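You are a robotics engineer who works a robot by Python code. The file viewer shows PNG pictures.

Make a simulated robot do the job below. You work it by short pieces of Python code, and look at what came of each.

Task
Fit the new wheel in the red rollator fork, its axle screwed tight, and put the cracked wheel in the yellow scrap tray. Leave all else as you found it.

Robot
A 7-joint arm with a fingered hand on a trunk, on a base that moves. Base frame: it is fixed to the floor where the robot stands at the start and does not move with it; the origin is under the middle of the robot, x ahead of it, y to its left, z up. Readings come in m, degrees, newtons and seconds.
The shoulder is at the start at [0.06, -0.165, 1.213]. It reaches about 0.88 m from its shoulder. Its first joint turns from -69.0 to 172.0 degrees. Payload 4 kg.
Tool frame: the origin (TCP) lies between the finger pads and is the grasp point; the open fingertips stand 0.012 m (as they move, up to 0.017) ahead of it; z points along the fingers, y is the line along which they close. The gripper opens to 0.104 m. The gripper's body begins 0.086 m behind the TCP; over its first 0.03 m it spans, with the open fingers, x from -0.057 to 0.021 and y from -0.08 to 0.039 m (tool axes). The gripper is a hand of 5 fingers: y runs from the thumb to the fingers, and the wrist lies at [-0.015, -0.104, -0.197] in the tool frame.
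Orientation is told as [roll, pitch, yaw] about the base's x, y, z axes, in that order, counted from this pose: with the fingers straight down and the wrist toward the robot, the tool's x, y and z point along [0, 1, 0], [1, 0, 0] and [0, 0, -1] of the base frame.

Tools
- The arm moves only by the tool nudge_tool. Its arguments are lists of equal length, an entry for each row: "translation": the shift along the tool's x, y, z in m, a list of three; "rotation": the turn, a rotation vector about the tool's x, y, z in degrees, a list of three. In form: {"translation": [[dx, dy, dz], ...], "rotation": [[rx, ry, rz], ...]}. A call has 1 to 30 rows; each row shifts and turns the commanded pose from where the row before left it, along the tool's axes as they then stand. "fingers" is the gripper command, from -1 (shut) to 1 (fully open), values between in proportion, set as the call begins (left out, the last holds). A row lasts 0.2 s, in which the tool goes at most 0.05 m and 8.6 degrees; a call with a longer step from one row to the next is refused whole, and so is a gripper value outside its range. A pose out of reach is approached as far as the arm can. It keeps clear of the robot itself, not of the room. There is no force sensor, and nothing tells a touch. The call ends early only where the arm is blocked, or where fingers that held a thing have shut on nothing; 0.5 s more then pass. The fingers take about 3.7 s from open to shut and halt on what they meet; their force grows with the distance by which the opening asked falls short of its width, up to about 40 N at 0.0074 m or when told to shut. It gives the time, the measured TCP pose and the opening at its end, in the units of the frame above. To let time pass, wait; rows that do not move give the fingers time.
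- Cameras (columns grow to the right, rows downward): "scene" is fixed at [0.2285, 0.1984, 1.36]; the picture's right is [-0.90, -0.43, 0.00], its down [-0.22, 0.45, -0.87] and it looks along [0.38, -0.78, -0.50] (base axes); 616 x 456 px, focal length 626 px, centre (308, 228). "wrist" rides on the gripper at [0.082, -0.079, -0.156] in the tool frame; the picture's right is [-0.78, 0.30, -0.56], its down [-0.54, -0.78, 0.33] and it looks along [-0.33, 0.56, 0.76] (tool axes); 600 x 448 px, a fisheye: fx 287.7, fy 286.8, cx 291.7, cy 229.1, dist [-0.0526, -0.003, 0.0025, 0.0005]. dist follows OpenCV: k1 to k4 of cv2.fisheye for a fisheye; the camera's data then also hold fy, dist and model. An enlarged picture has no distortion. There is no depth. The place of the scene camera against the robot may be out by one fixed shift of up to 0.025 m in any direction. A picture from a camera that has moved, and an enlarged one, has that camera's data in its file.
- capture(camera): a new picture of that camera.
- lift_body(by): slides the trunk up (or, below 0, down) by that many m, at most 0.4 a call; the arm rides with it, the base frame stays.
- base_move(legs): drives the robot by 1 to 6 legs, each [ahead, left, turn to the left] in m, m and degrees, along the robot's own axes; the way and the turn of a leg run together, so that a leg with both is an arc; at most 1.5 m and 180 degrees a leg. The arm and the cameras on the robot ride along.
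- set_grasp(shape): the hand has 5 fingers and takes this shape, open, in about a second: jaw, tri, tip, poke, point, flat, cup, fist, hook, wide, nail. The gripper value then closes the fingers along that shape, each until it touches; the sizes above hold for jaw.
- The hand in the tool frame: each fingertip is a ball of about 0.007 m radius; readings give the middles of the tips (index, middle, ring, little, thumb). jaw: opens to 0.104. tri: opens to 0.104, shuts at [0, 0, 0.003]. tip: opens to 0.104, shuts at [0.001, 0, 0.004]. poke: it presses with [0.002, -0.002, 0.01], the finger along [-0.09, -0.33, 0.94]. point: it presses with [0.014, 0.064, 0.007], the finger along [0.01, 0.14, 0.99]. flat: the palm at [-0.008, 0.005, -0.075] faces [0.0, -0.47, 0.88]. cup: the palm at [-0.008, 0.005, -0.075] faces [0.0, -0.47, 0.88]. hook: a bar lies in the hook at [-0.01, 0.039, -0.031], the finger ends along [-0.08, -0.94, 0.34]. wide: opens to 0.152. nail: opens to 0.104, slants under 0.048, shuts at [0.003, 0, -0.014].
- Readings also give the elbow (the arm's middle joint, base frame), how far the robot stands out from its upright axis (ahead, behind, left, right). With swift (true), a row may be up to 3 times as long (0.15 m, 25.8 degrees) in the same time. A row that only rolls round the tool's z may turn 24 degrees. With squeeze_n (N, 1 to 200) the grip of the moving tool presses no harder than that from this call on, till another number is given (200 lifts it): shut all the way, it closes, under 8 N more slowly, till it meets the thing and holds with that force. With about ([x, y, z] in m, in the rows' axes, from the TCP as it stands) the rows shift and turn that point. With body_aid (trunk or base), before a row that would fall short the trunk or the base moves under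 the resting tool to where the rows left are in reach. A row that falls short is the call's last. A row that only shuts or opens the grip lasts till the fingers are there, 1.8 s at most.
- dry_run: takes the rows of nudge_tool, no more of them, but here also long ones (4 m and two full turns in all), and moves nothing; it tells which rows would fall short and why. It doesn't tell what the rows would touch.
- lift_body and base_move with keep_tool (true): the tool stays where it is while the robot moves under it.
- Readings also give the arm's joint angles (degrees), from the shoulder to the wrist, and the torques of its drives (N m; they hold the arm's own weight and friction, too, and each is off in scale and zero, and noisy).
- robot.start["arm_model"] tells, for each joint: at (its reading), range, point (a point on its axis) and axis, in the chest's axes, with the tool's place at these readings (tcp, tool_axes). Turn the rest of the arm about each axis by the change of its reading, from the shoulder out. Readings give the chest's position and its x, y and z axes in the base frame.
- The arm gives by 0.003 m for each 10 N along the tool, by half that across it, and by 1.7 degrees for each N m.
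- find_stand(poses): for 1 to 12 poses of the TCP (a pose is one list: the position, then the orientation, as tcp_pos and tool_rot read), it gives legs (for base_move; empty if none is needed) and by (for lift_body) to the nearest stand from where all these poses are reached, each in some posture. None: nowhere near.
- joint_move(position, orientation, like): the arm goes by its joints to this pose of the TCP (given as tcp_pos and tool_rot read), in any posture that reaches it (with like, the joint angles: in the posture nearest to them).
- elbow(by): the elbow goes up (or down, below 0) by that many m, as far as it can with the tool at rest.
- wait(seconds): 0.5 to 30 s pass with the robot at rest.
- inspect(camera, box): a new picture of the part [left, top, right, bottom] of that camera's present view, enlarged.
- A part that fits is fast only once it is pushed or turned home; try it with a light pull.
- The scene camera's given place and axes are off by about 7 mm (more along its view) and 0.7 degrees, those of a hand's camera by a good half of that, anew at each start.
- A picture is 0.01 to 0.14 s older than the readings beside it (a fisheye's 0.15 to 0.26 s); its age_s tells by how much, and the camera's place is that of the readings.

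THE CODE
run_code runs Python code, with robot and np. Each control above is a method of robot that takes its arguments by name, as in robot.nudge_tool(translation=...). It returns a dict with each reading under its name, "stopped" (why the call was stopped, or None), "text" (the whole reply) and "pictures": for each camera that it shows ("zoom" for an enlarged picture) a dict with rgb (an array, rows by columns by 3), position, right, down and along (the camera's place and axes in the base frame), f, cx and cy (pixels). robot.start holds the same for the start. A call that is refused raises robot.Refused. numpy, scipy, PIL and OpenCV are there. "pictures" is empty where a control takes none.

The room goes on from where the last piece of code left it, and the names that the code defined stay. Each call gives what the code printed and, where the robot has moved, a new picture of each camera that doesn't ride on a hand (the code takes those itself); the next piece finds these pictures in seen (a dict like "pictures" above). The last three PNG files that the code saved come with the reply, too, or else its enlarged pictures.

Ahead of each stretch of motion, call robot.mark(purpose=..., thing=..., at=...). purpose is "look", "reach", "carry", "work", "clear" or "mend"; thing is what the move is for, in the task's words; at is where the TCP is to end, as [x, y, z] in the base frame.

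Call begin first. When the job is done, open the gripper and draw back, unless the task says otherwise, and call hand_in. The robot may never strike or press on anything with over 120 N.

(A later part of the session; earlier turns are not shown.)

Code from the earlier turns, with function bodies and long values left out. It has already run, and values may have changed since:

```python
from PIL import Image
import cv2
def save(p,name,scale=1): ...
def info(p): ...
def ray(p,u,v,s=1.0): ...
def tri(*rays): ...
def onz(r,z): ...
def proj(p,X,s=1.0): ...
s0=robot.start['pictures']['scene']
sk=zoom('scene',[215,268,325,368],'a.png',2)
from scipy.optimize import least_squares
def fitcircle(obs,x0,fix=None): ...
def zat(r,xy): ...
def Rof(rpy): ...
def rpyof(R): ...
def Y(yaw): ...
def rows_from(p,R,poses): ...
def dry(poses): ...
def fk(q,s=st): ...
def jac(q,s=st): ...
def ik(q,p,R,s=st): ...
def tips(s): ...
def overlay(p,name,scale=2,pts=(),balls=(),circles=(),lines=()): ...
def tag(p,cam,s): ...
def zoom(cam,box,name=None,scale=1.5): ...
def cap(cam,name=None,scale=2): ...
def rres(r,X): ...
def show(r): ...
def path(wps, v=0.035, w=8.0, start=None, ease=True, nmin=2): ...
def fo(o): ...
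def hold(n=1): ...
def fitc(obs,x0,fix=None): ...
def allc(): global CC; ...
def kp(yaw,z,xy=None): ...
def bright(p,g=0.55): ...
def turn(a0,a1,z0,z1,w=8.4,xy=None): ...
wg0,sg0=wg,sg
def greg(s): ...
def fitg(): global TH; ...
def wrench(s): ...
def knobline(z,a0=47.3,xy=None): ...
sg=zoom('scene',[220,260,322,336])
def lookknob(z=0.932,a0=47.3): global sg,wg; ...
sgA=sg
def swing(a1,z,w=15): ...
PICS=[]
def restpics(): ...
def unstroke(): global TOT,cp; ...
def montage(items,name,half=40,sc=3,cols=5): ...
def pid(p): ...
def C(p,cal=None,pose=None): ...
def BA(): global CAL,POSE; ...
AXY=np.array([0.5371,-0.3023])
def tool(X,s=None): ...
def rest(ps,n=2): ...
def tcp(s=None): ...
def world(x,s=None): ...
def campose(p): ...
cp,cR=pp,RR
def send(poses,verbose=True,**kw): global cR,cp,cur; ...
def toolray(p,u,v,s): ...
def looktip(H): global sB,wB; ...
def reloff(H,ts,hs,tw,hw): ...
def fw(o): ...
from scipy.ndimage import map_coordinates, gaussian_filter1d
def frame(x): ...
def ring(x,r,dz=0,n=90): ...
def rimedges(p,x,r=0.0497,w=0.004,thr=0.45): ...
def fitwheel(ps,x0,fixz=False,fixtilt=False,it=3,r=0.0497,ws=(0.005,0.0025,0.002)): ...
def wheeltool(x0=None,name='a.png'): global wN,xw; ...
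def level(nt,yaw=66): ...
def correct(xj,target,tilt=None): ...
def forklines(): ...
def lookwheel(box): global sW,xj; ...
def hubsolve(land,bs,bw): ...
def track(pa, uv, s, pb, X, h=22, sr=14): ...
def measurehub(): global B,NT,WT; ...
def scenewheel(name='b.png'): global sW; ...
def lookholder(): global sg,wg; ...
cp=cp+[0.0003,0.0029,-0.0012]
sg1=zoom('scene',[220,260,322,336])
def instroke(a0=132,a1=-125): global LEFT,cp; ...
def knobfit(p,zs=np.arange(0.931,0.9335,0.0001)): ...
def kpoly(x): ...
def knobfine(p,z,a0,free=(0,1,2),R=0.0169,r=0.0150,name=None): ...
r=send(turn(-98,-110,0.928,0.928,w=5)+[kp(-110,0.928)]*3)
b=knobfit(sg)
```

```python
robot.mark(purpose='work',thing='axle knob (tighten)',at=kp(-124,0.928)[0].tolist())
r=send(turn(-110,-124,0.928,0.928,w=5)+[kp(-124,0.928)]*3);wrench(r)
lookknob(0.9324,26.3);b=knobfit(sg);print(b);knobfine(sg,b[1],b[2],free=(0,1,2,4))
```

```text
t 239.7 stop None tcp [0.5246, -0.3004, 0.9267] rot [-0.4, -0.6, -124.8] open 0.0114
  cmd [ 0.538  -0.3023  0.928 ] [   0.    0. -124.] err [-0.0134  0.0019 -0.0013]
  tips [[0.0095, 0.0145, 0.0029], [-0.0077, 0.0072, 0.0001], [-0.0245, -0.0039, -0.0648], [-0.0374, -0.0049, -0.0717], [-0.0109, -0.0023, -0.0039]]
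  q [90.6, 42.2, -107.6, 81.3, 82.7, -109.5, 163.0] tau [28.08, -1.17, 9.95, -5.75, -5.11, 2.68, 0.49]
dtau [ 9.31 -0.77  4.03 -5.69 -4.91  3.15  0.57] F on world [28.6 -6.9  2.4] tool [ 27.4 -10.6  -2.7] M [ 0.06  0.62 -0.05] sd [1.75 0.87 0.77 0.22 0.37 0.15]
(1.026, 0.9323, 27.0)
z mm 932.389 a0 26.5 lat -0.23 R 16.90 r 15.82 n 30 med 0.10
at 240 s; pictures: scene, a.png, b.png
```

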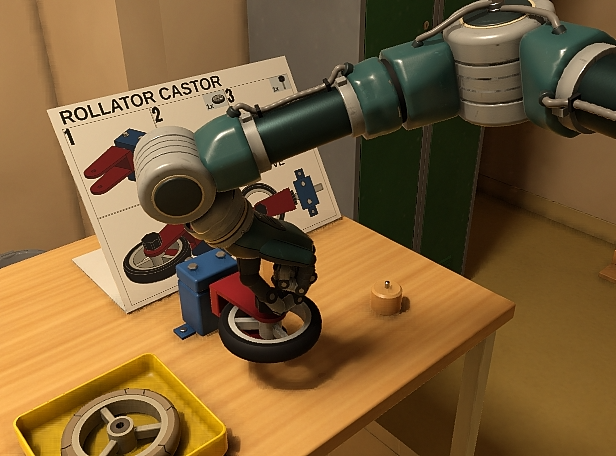

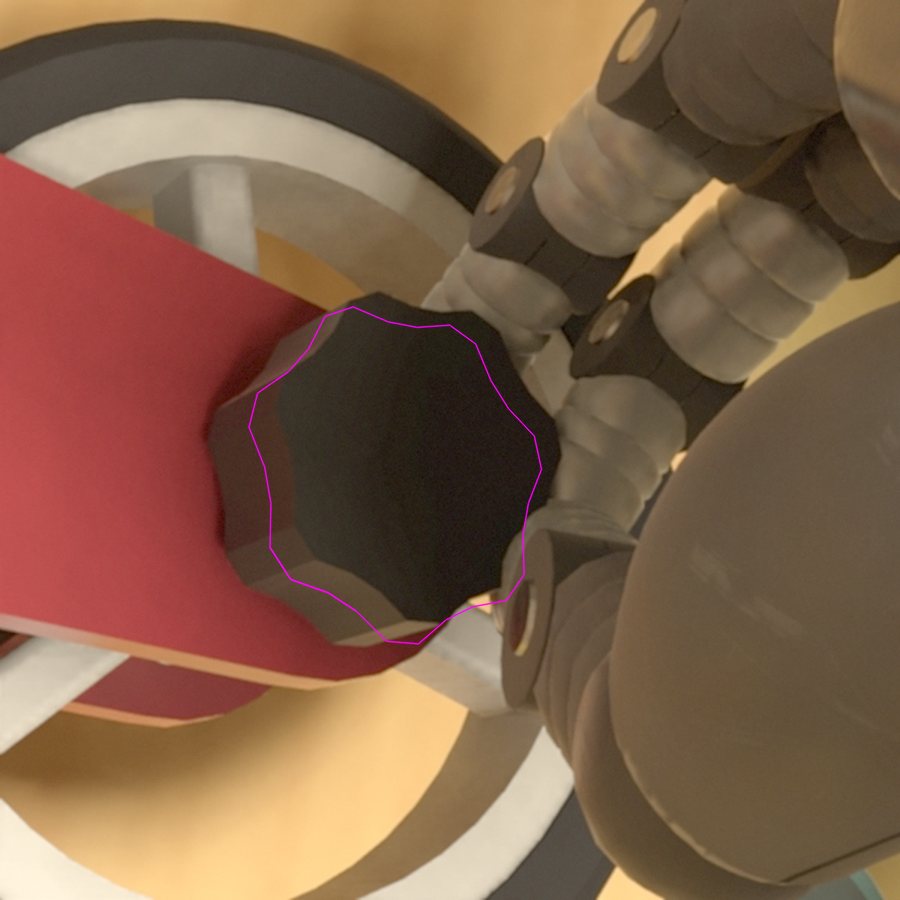

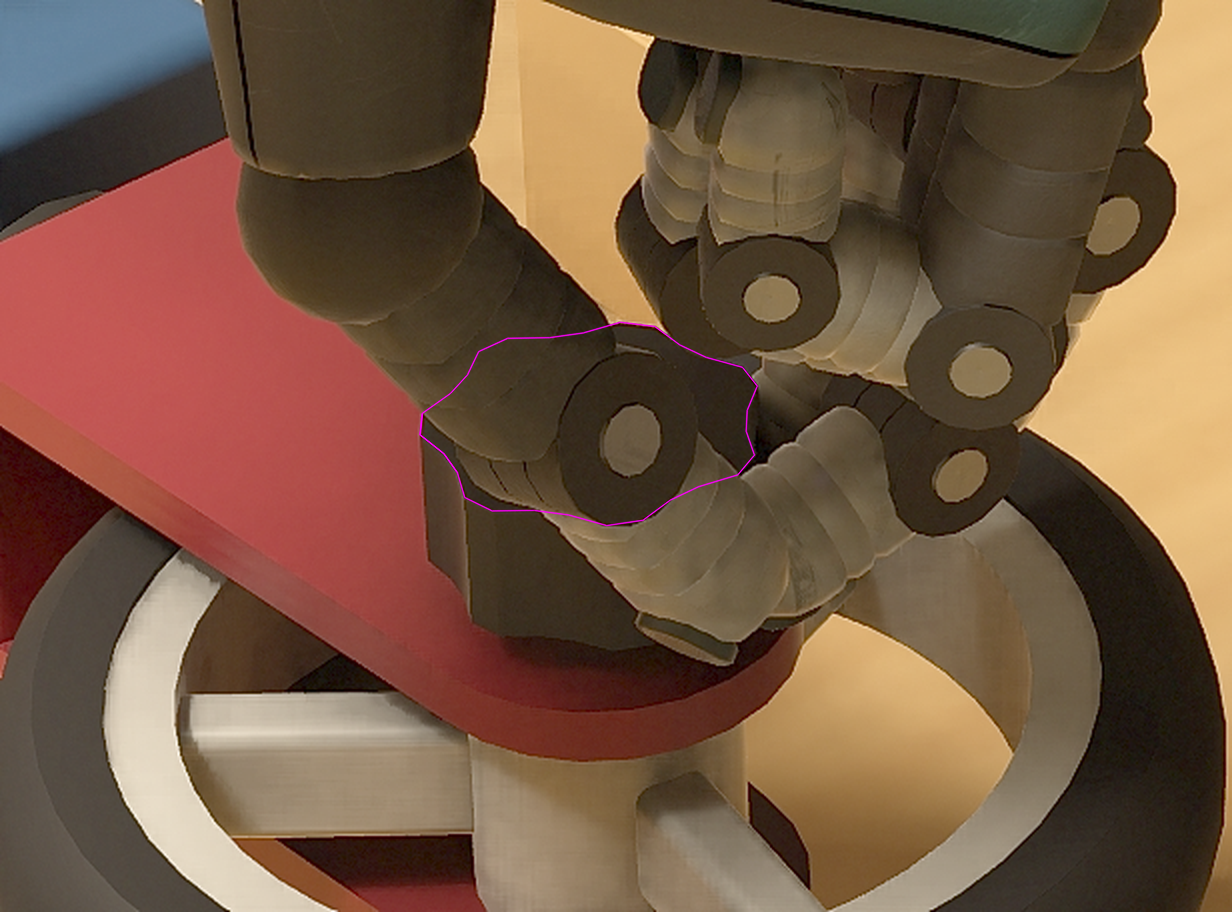

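```python
robot.mark(purpose='clear',thing='axle knob',at=[0.51,-0.305,0.985])
q=np.array([0.521,-0.298,0.928])
r=send([((cp+q)/2,cR),(q,cR)]+[(q,cR)]*5,fingers=fo(0.08));wrench(r)
r=send(path([(q+[0,0,0.025],cR),([0.51,-0.305,0.985],Y(-110))],v=0.015))
sg=zoom('scene',[220,260,322,336]);b=knobfit(sg);print(b);knobfine(sg,b[1],b[2],free=(0,1,2,4))
p=zoom('scene',[215,268,325,368]);knobfine(p,b[1],b[2],free=(0,1,2,4));save(bright(p,.7),'a.png',2)
x=scenewheel('b.png')
p=zoom('wrist',[120,190,320,380]);save(bright(p,.7),'c.png',1.5)
```

```text
t 241.6 stop None tcp [0.5078, -0.3166, 0.938] rot [1.0, -1.0, -126.9] open 0.0454
  cmd [ 0.521 -0.298  0.928] [   0.    0. -124.] err [-0.0132 -0.0186  0.01  ]
  tips [[0.0085, 0.046, 0.0039], [-0.0093, 0.0462, 0.004], [-0.0256, -0.0071, -0.0564], [-0.0377, -0.0081, -0.0624], [0.007, -0.0063, 0.0015]]
  q [91.4, 44.8, -107.0, 85.3, 82.6, -111.7, 166.5] tau [15.36, -19.36, 12.68, 6.5, 2.7, 8.57, -1.33]
dtau [ -2.84 -18.7    6.62   6.44   2.88   9.05  -1.25] F on world [ 20.8  34.1 -18.6] tool [ -4.1 -40.1  17.9] M [-0.3   0.22  0.58] sd [1.69 0.89 0.75 0.22 0.35 0.15]
t 243.3 stop None tcp [0.509, -0.3055, 0.9847] rot [-0.2, 0.1, -110.4] open 0.0812
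  cmd [ 0.51  -0.305  0.985] [   0.    0. -110.] err [-0.001  -0.0005 -0.0003]
  tips [[0.0085, 0.046, 0.0039], [-0.0093, 0.0462, 0.004], [-0.0259, -0.0074, -0.0552], [-0.0377, -0.0081, -0.0624], [-0.0002, -0.0486, 0.003]]
  q [103.6, 48.2, -114.5, 96.6, 82.5, -108.8, 155.5] tau [17.25, -1.71, 5.86, -0.23, -0.34, -0.38, -0.1]
(1.175, 0.9323, 28.5)
z mm 932.410 a0 28.0 lat -0.04 R 16.90 r 15.23 n 91 med 0.14
z mm 932.419 a0 28.1 lat -0.08 R 16.90 r 15.31 n 55 med 0.12
wheel [ 0.5375 -0.3029  0.9004] tilt [0.29 0.21] n [94] inl 95 med 0.00011
off [ 0.438  -0.5784]
at 243 s; pictures: scene, a.png, b.png, c.png
```

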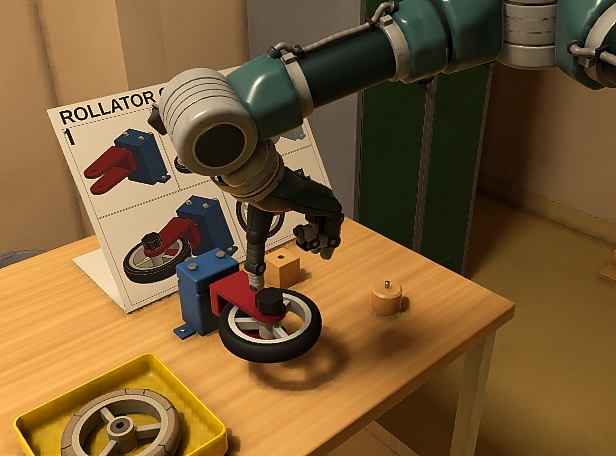

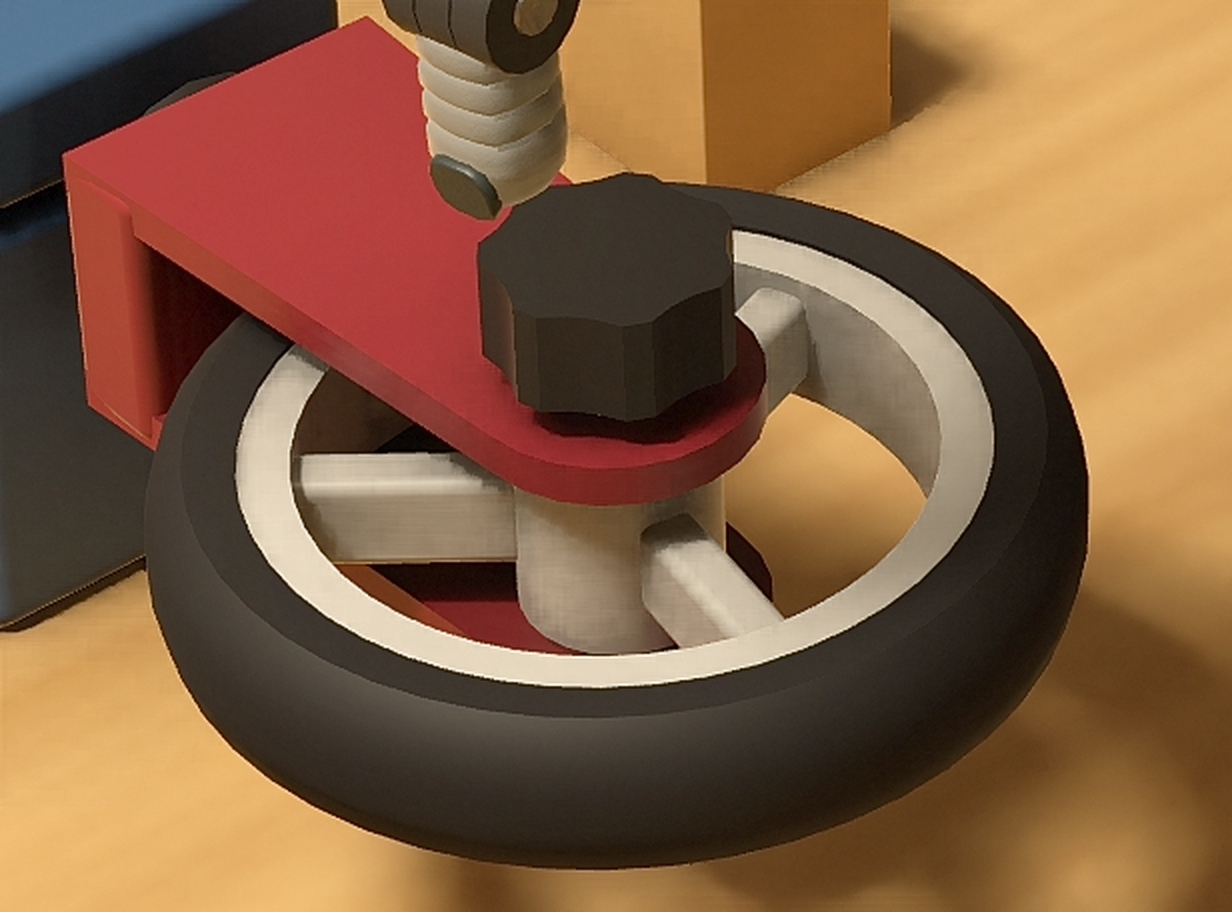

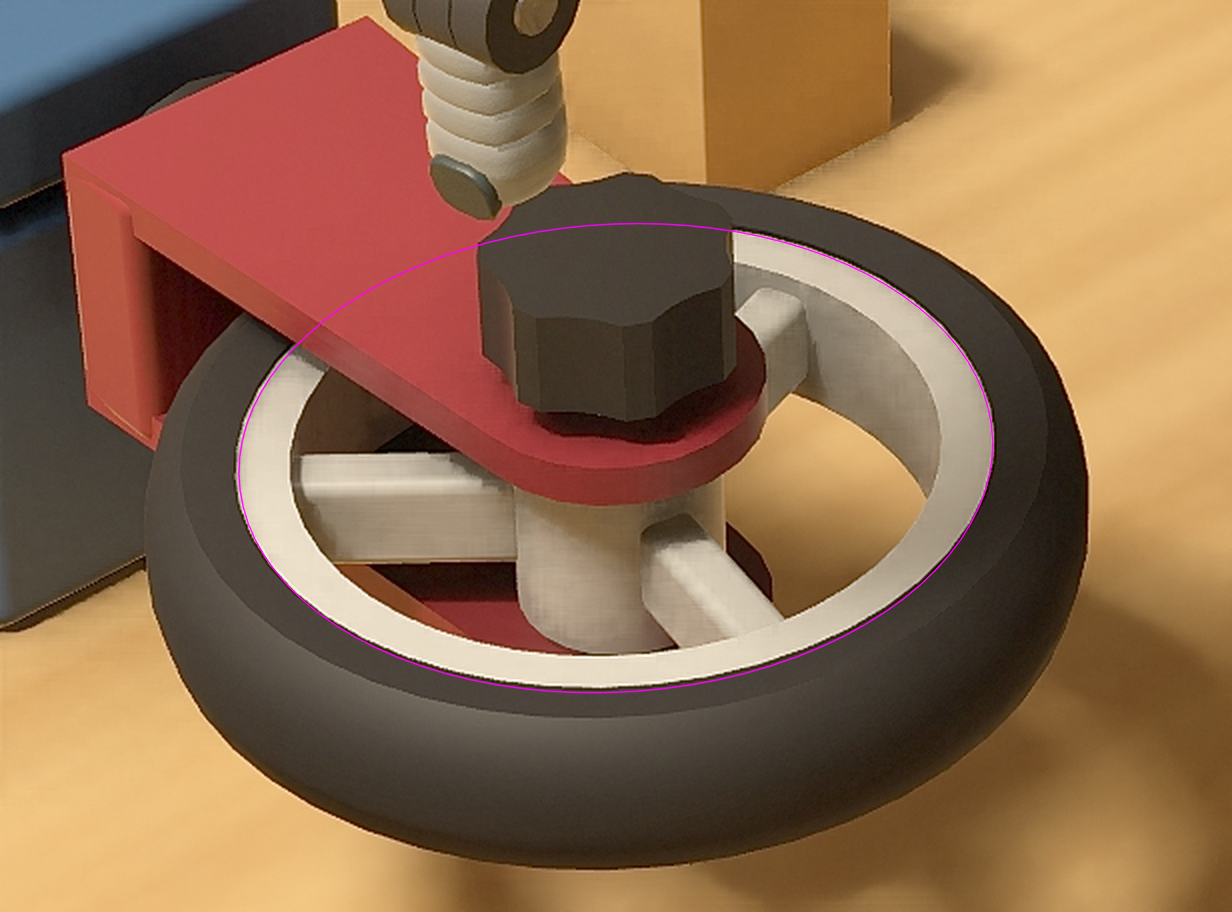

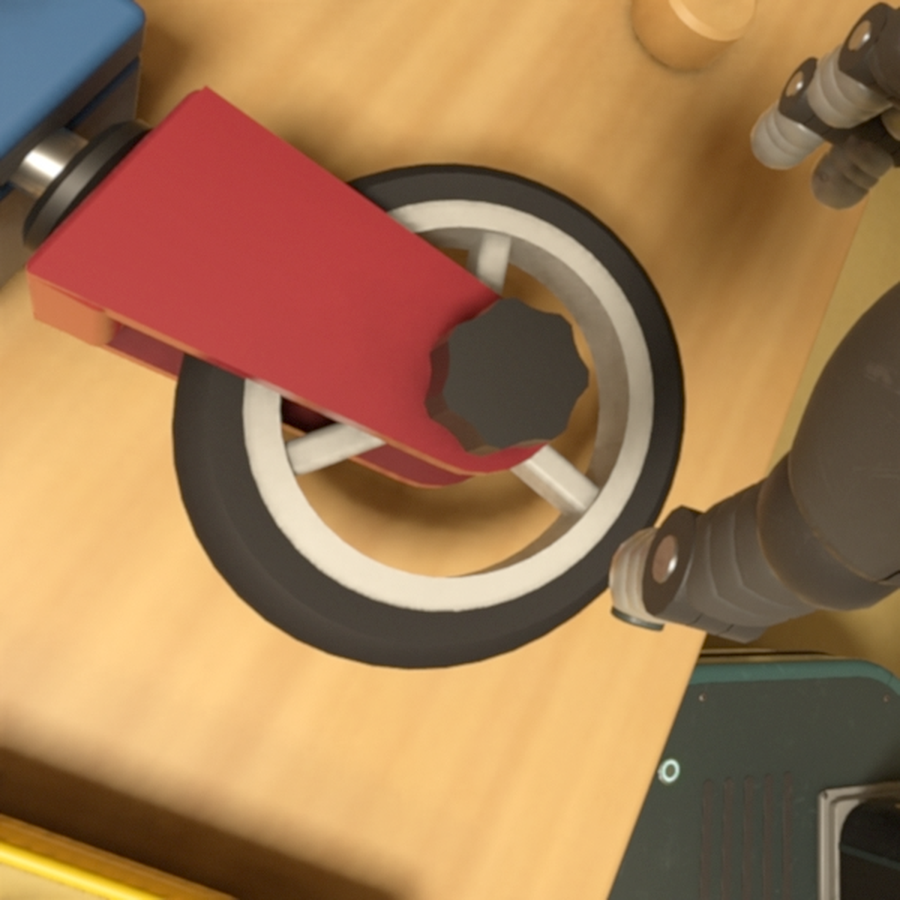

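```python
robot.mark(purpose='clear',thing='rollator fork',at=[0.40,-0.37,1.03])
r=send(rest(path([([0.40,-0.37,1.03],Y(-65))]),1),fingers=1)
sg=zoom('scene',[220,260,322,336]);knobfine(sg,.9324,28,free=(0,1,2,4));knobfine(sg0,.9324,47.5,free=(0,1,2,4))
print('phase at thread start',knobfit(sg1,np.arange(.9368,.9382,.0001)))
s9=cap('scene')
Image.fromarray(np.hstack([s0['rgb'],s9['rgb']])).save('a.png')
cap('wrist','b.png')
p=zoom('scene',[0,240,340,456]);save(p,'c.png',2)
```

```text
t 245.2 stop None tcp [0.3974, -0.3686, 1.028] rot [0.0, -0.5, -65.5] open 0.0961
  cmd [ 0.4  -0.37  1.03] [  0.   0. -65.] err [-0.0026  0.0014 -0.002 ]
  tips [[0.009, 0.0573, 0.0035], [-0.0086, 0.0593, 0.004], [-0.0259, -0.0074, -0.0552], [-0.0377, -0.0081, -0.0624], [-0.0003, -0.0591, 0.0014]]
  q [117.8, 83.9, -117.1, 133.2, 57.6, -103.2, 110.4] tau [8.03, -6.19, 5.46, -0.23, -0.59, -0.09, -0.04]
z mm 932.419 a0 28.0 lat -0.03 R 16.90 r 15.21 n 105 med 0.13
z mm 932.417 a0 47.7 lat -0.09 R 16.90 r 15.25 n 119 med 0.12
phase at thread start (0.938, 0.9374, 27.0)
at 246 s; pictures: scene, a.png, b.png, c.png
```

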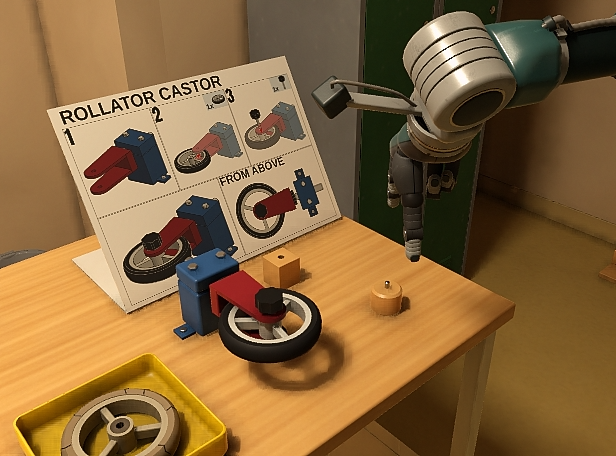

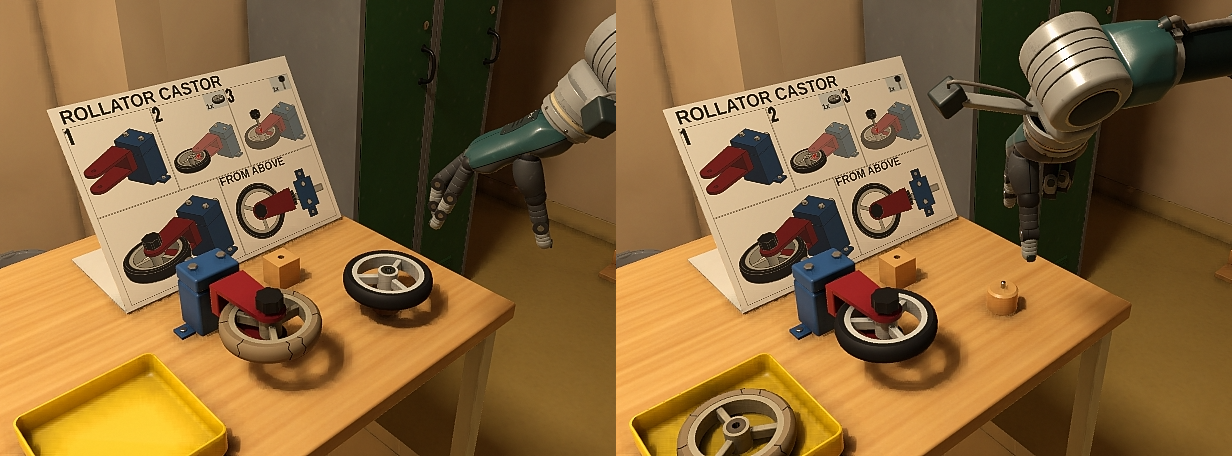

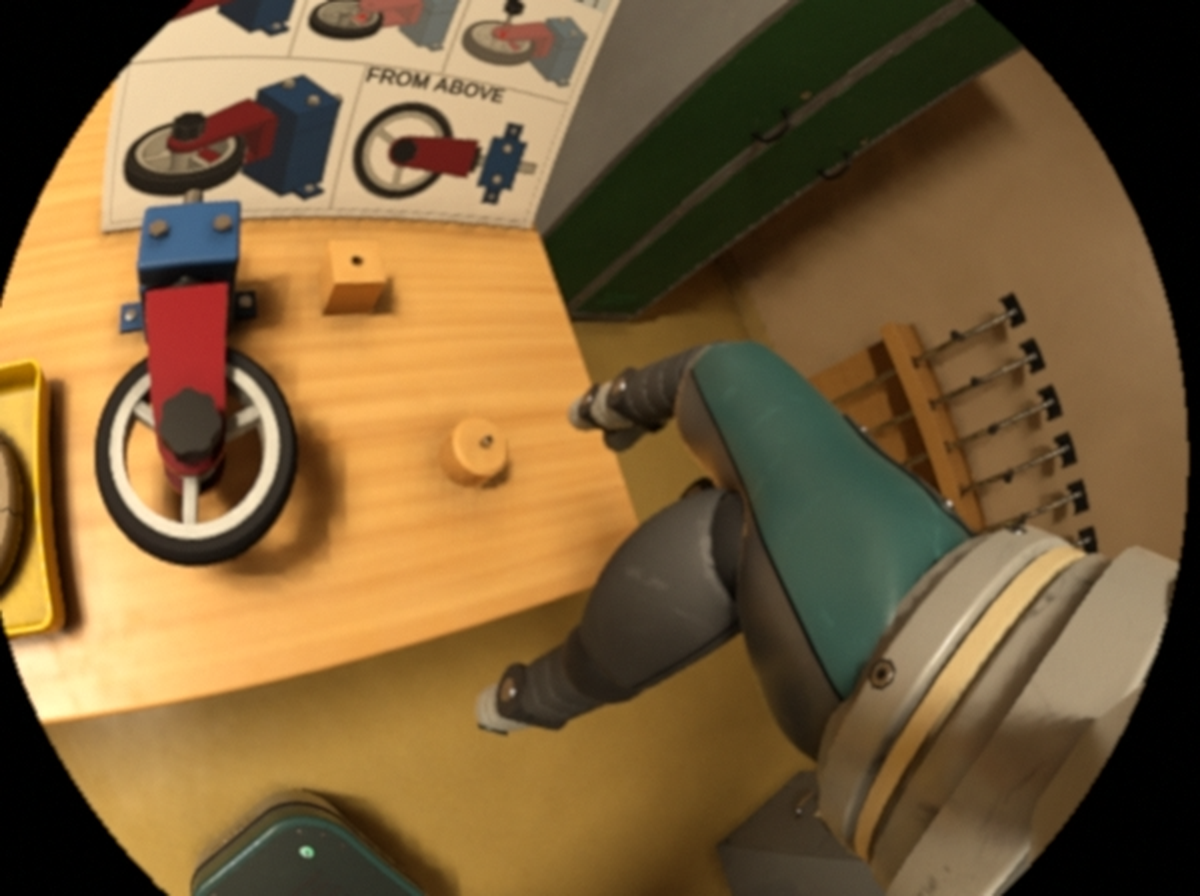

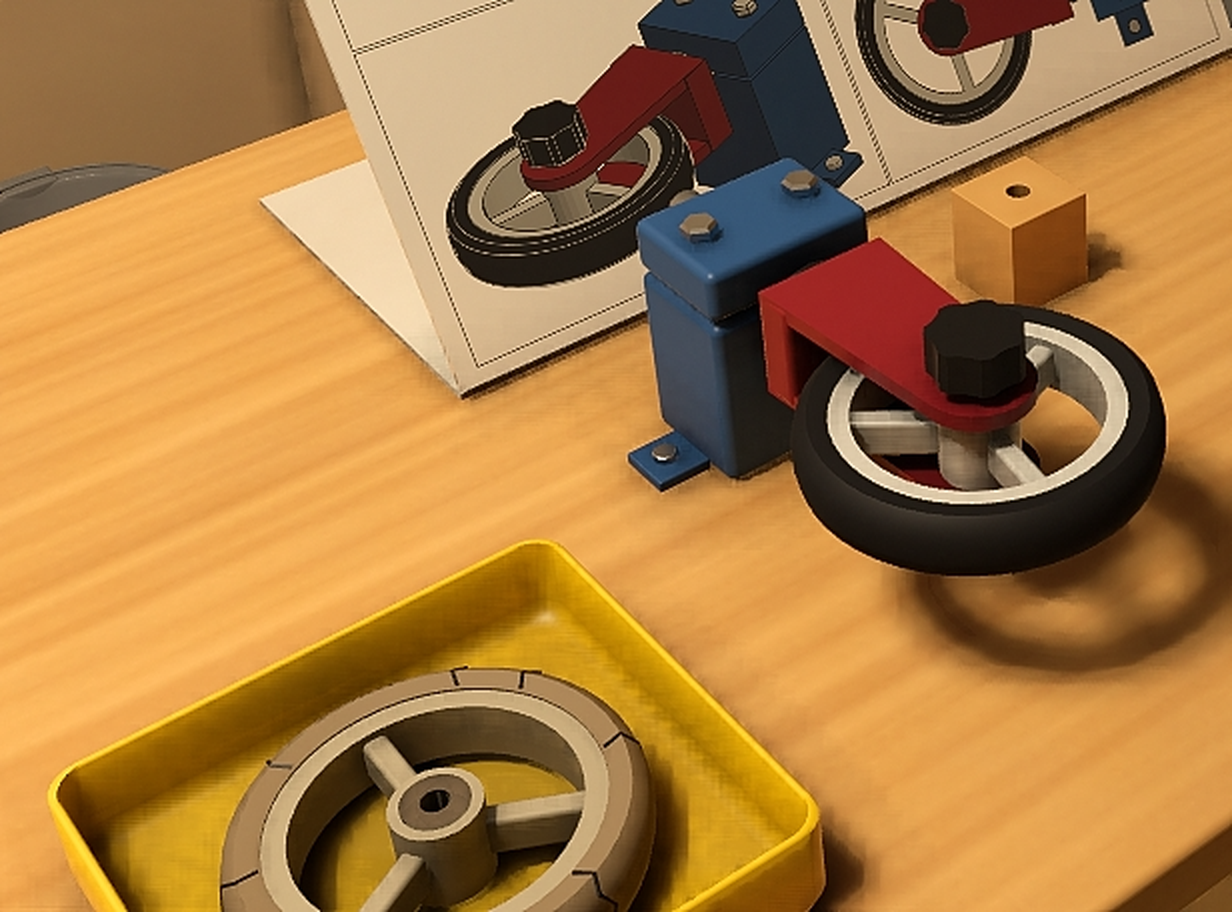

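Request:
hand_in()

```text
Handed in.
```

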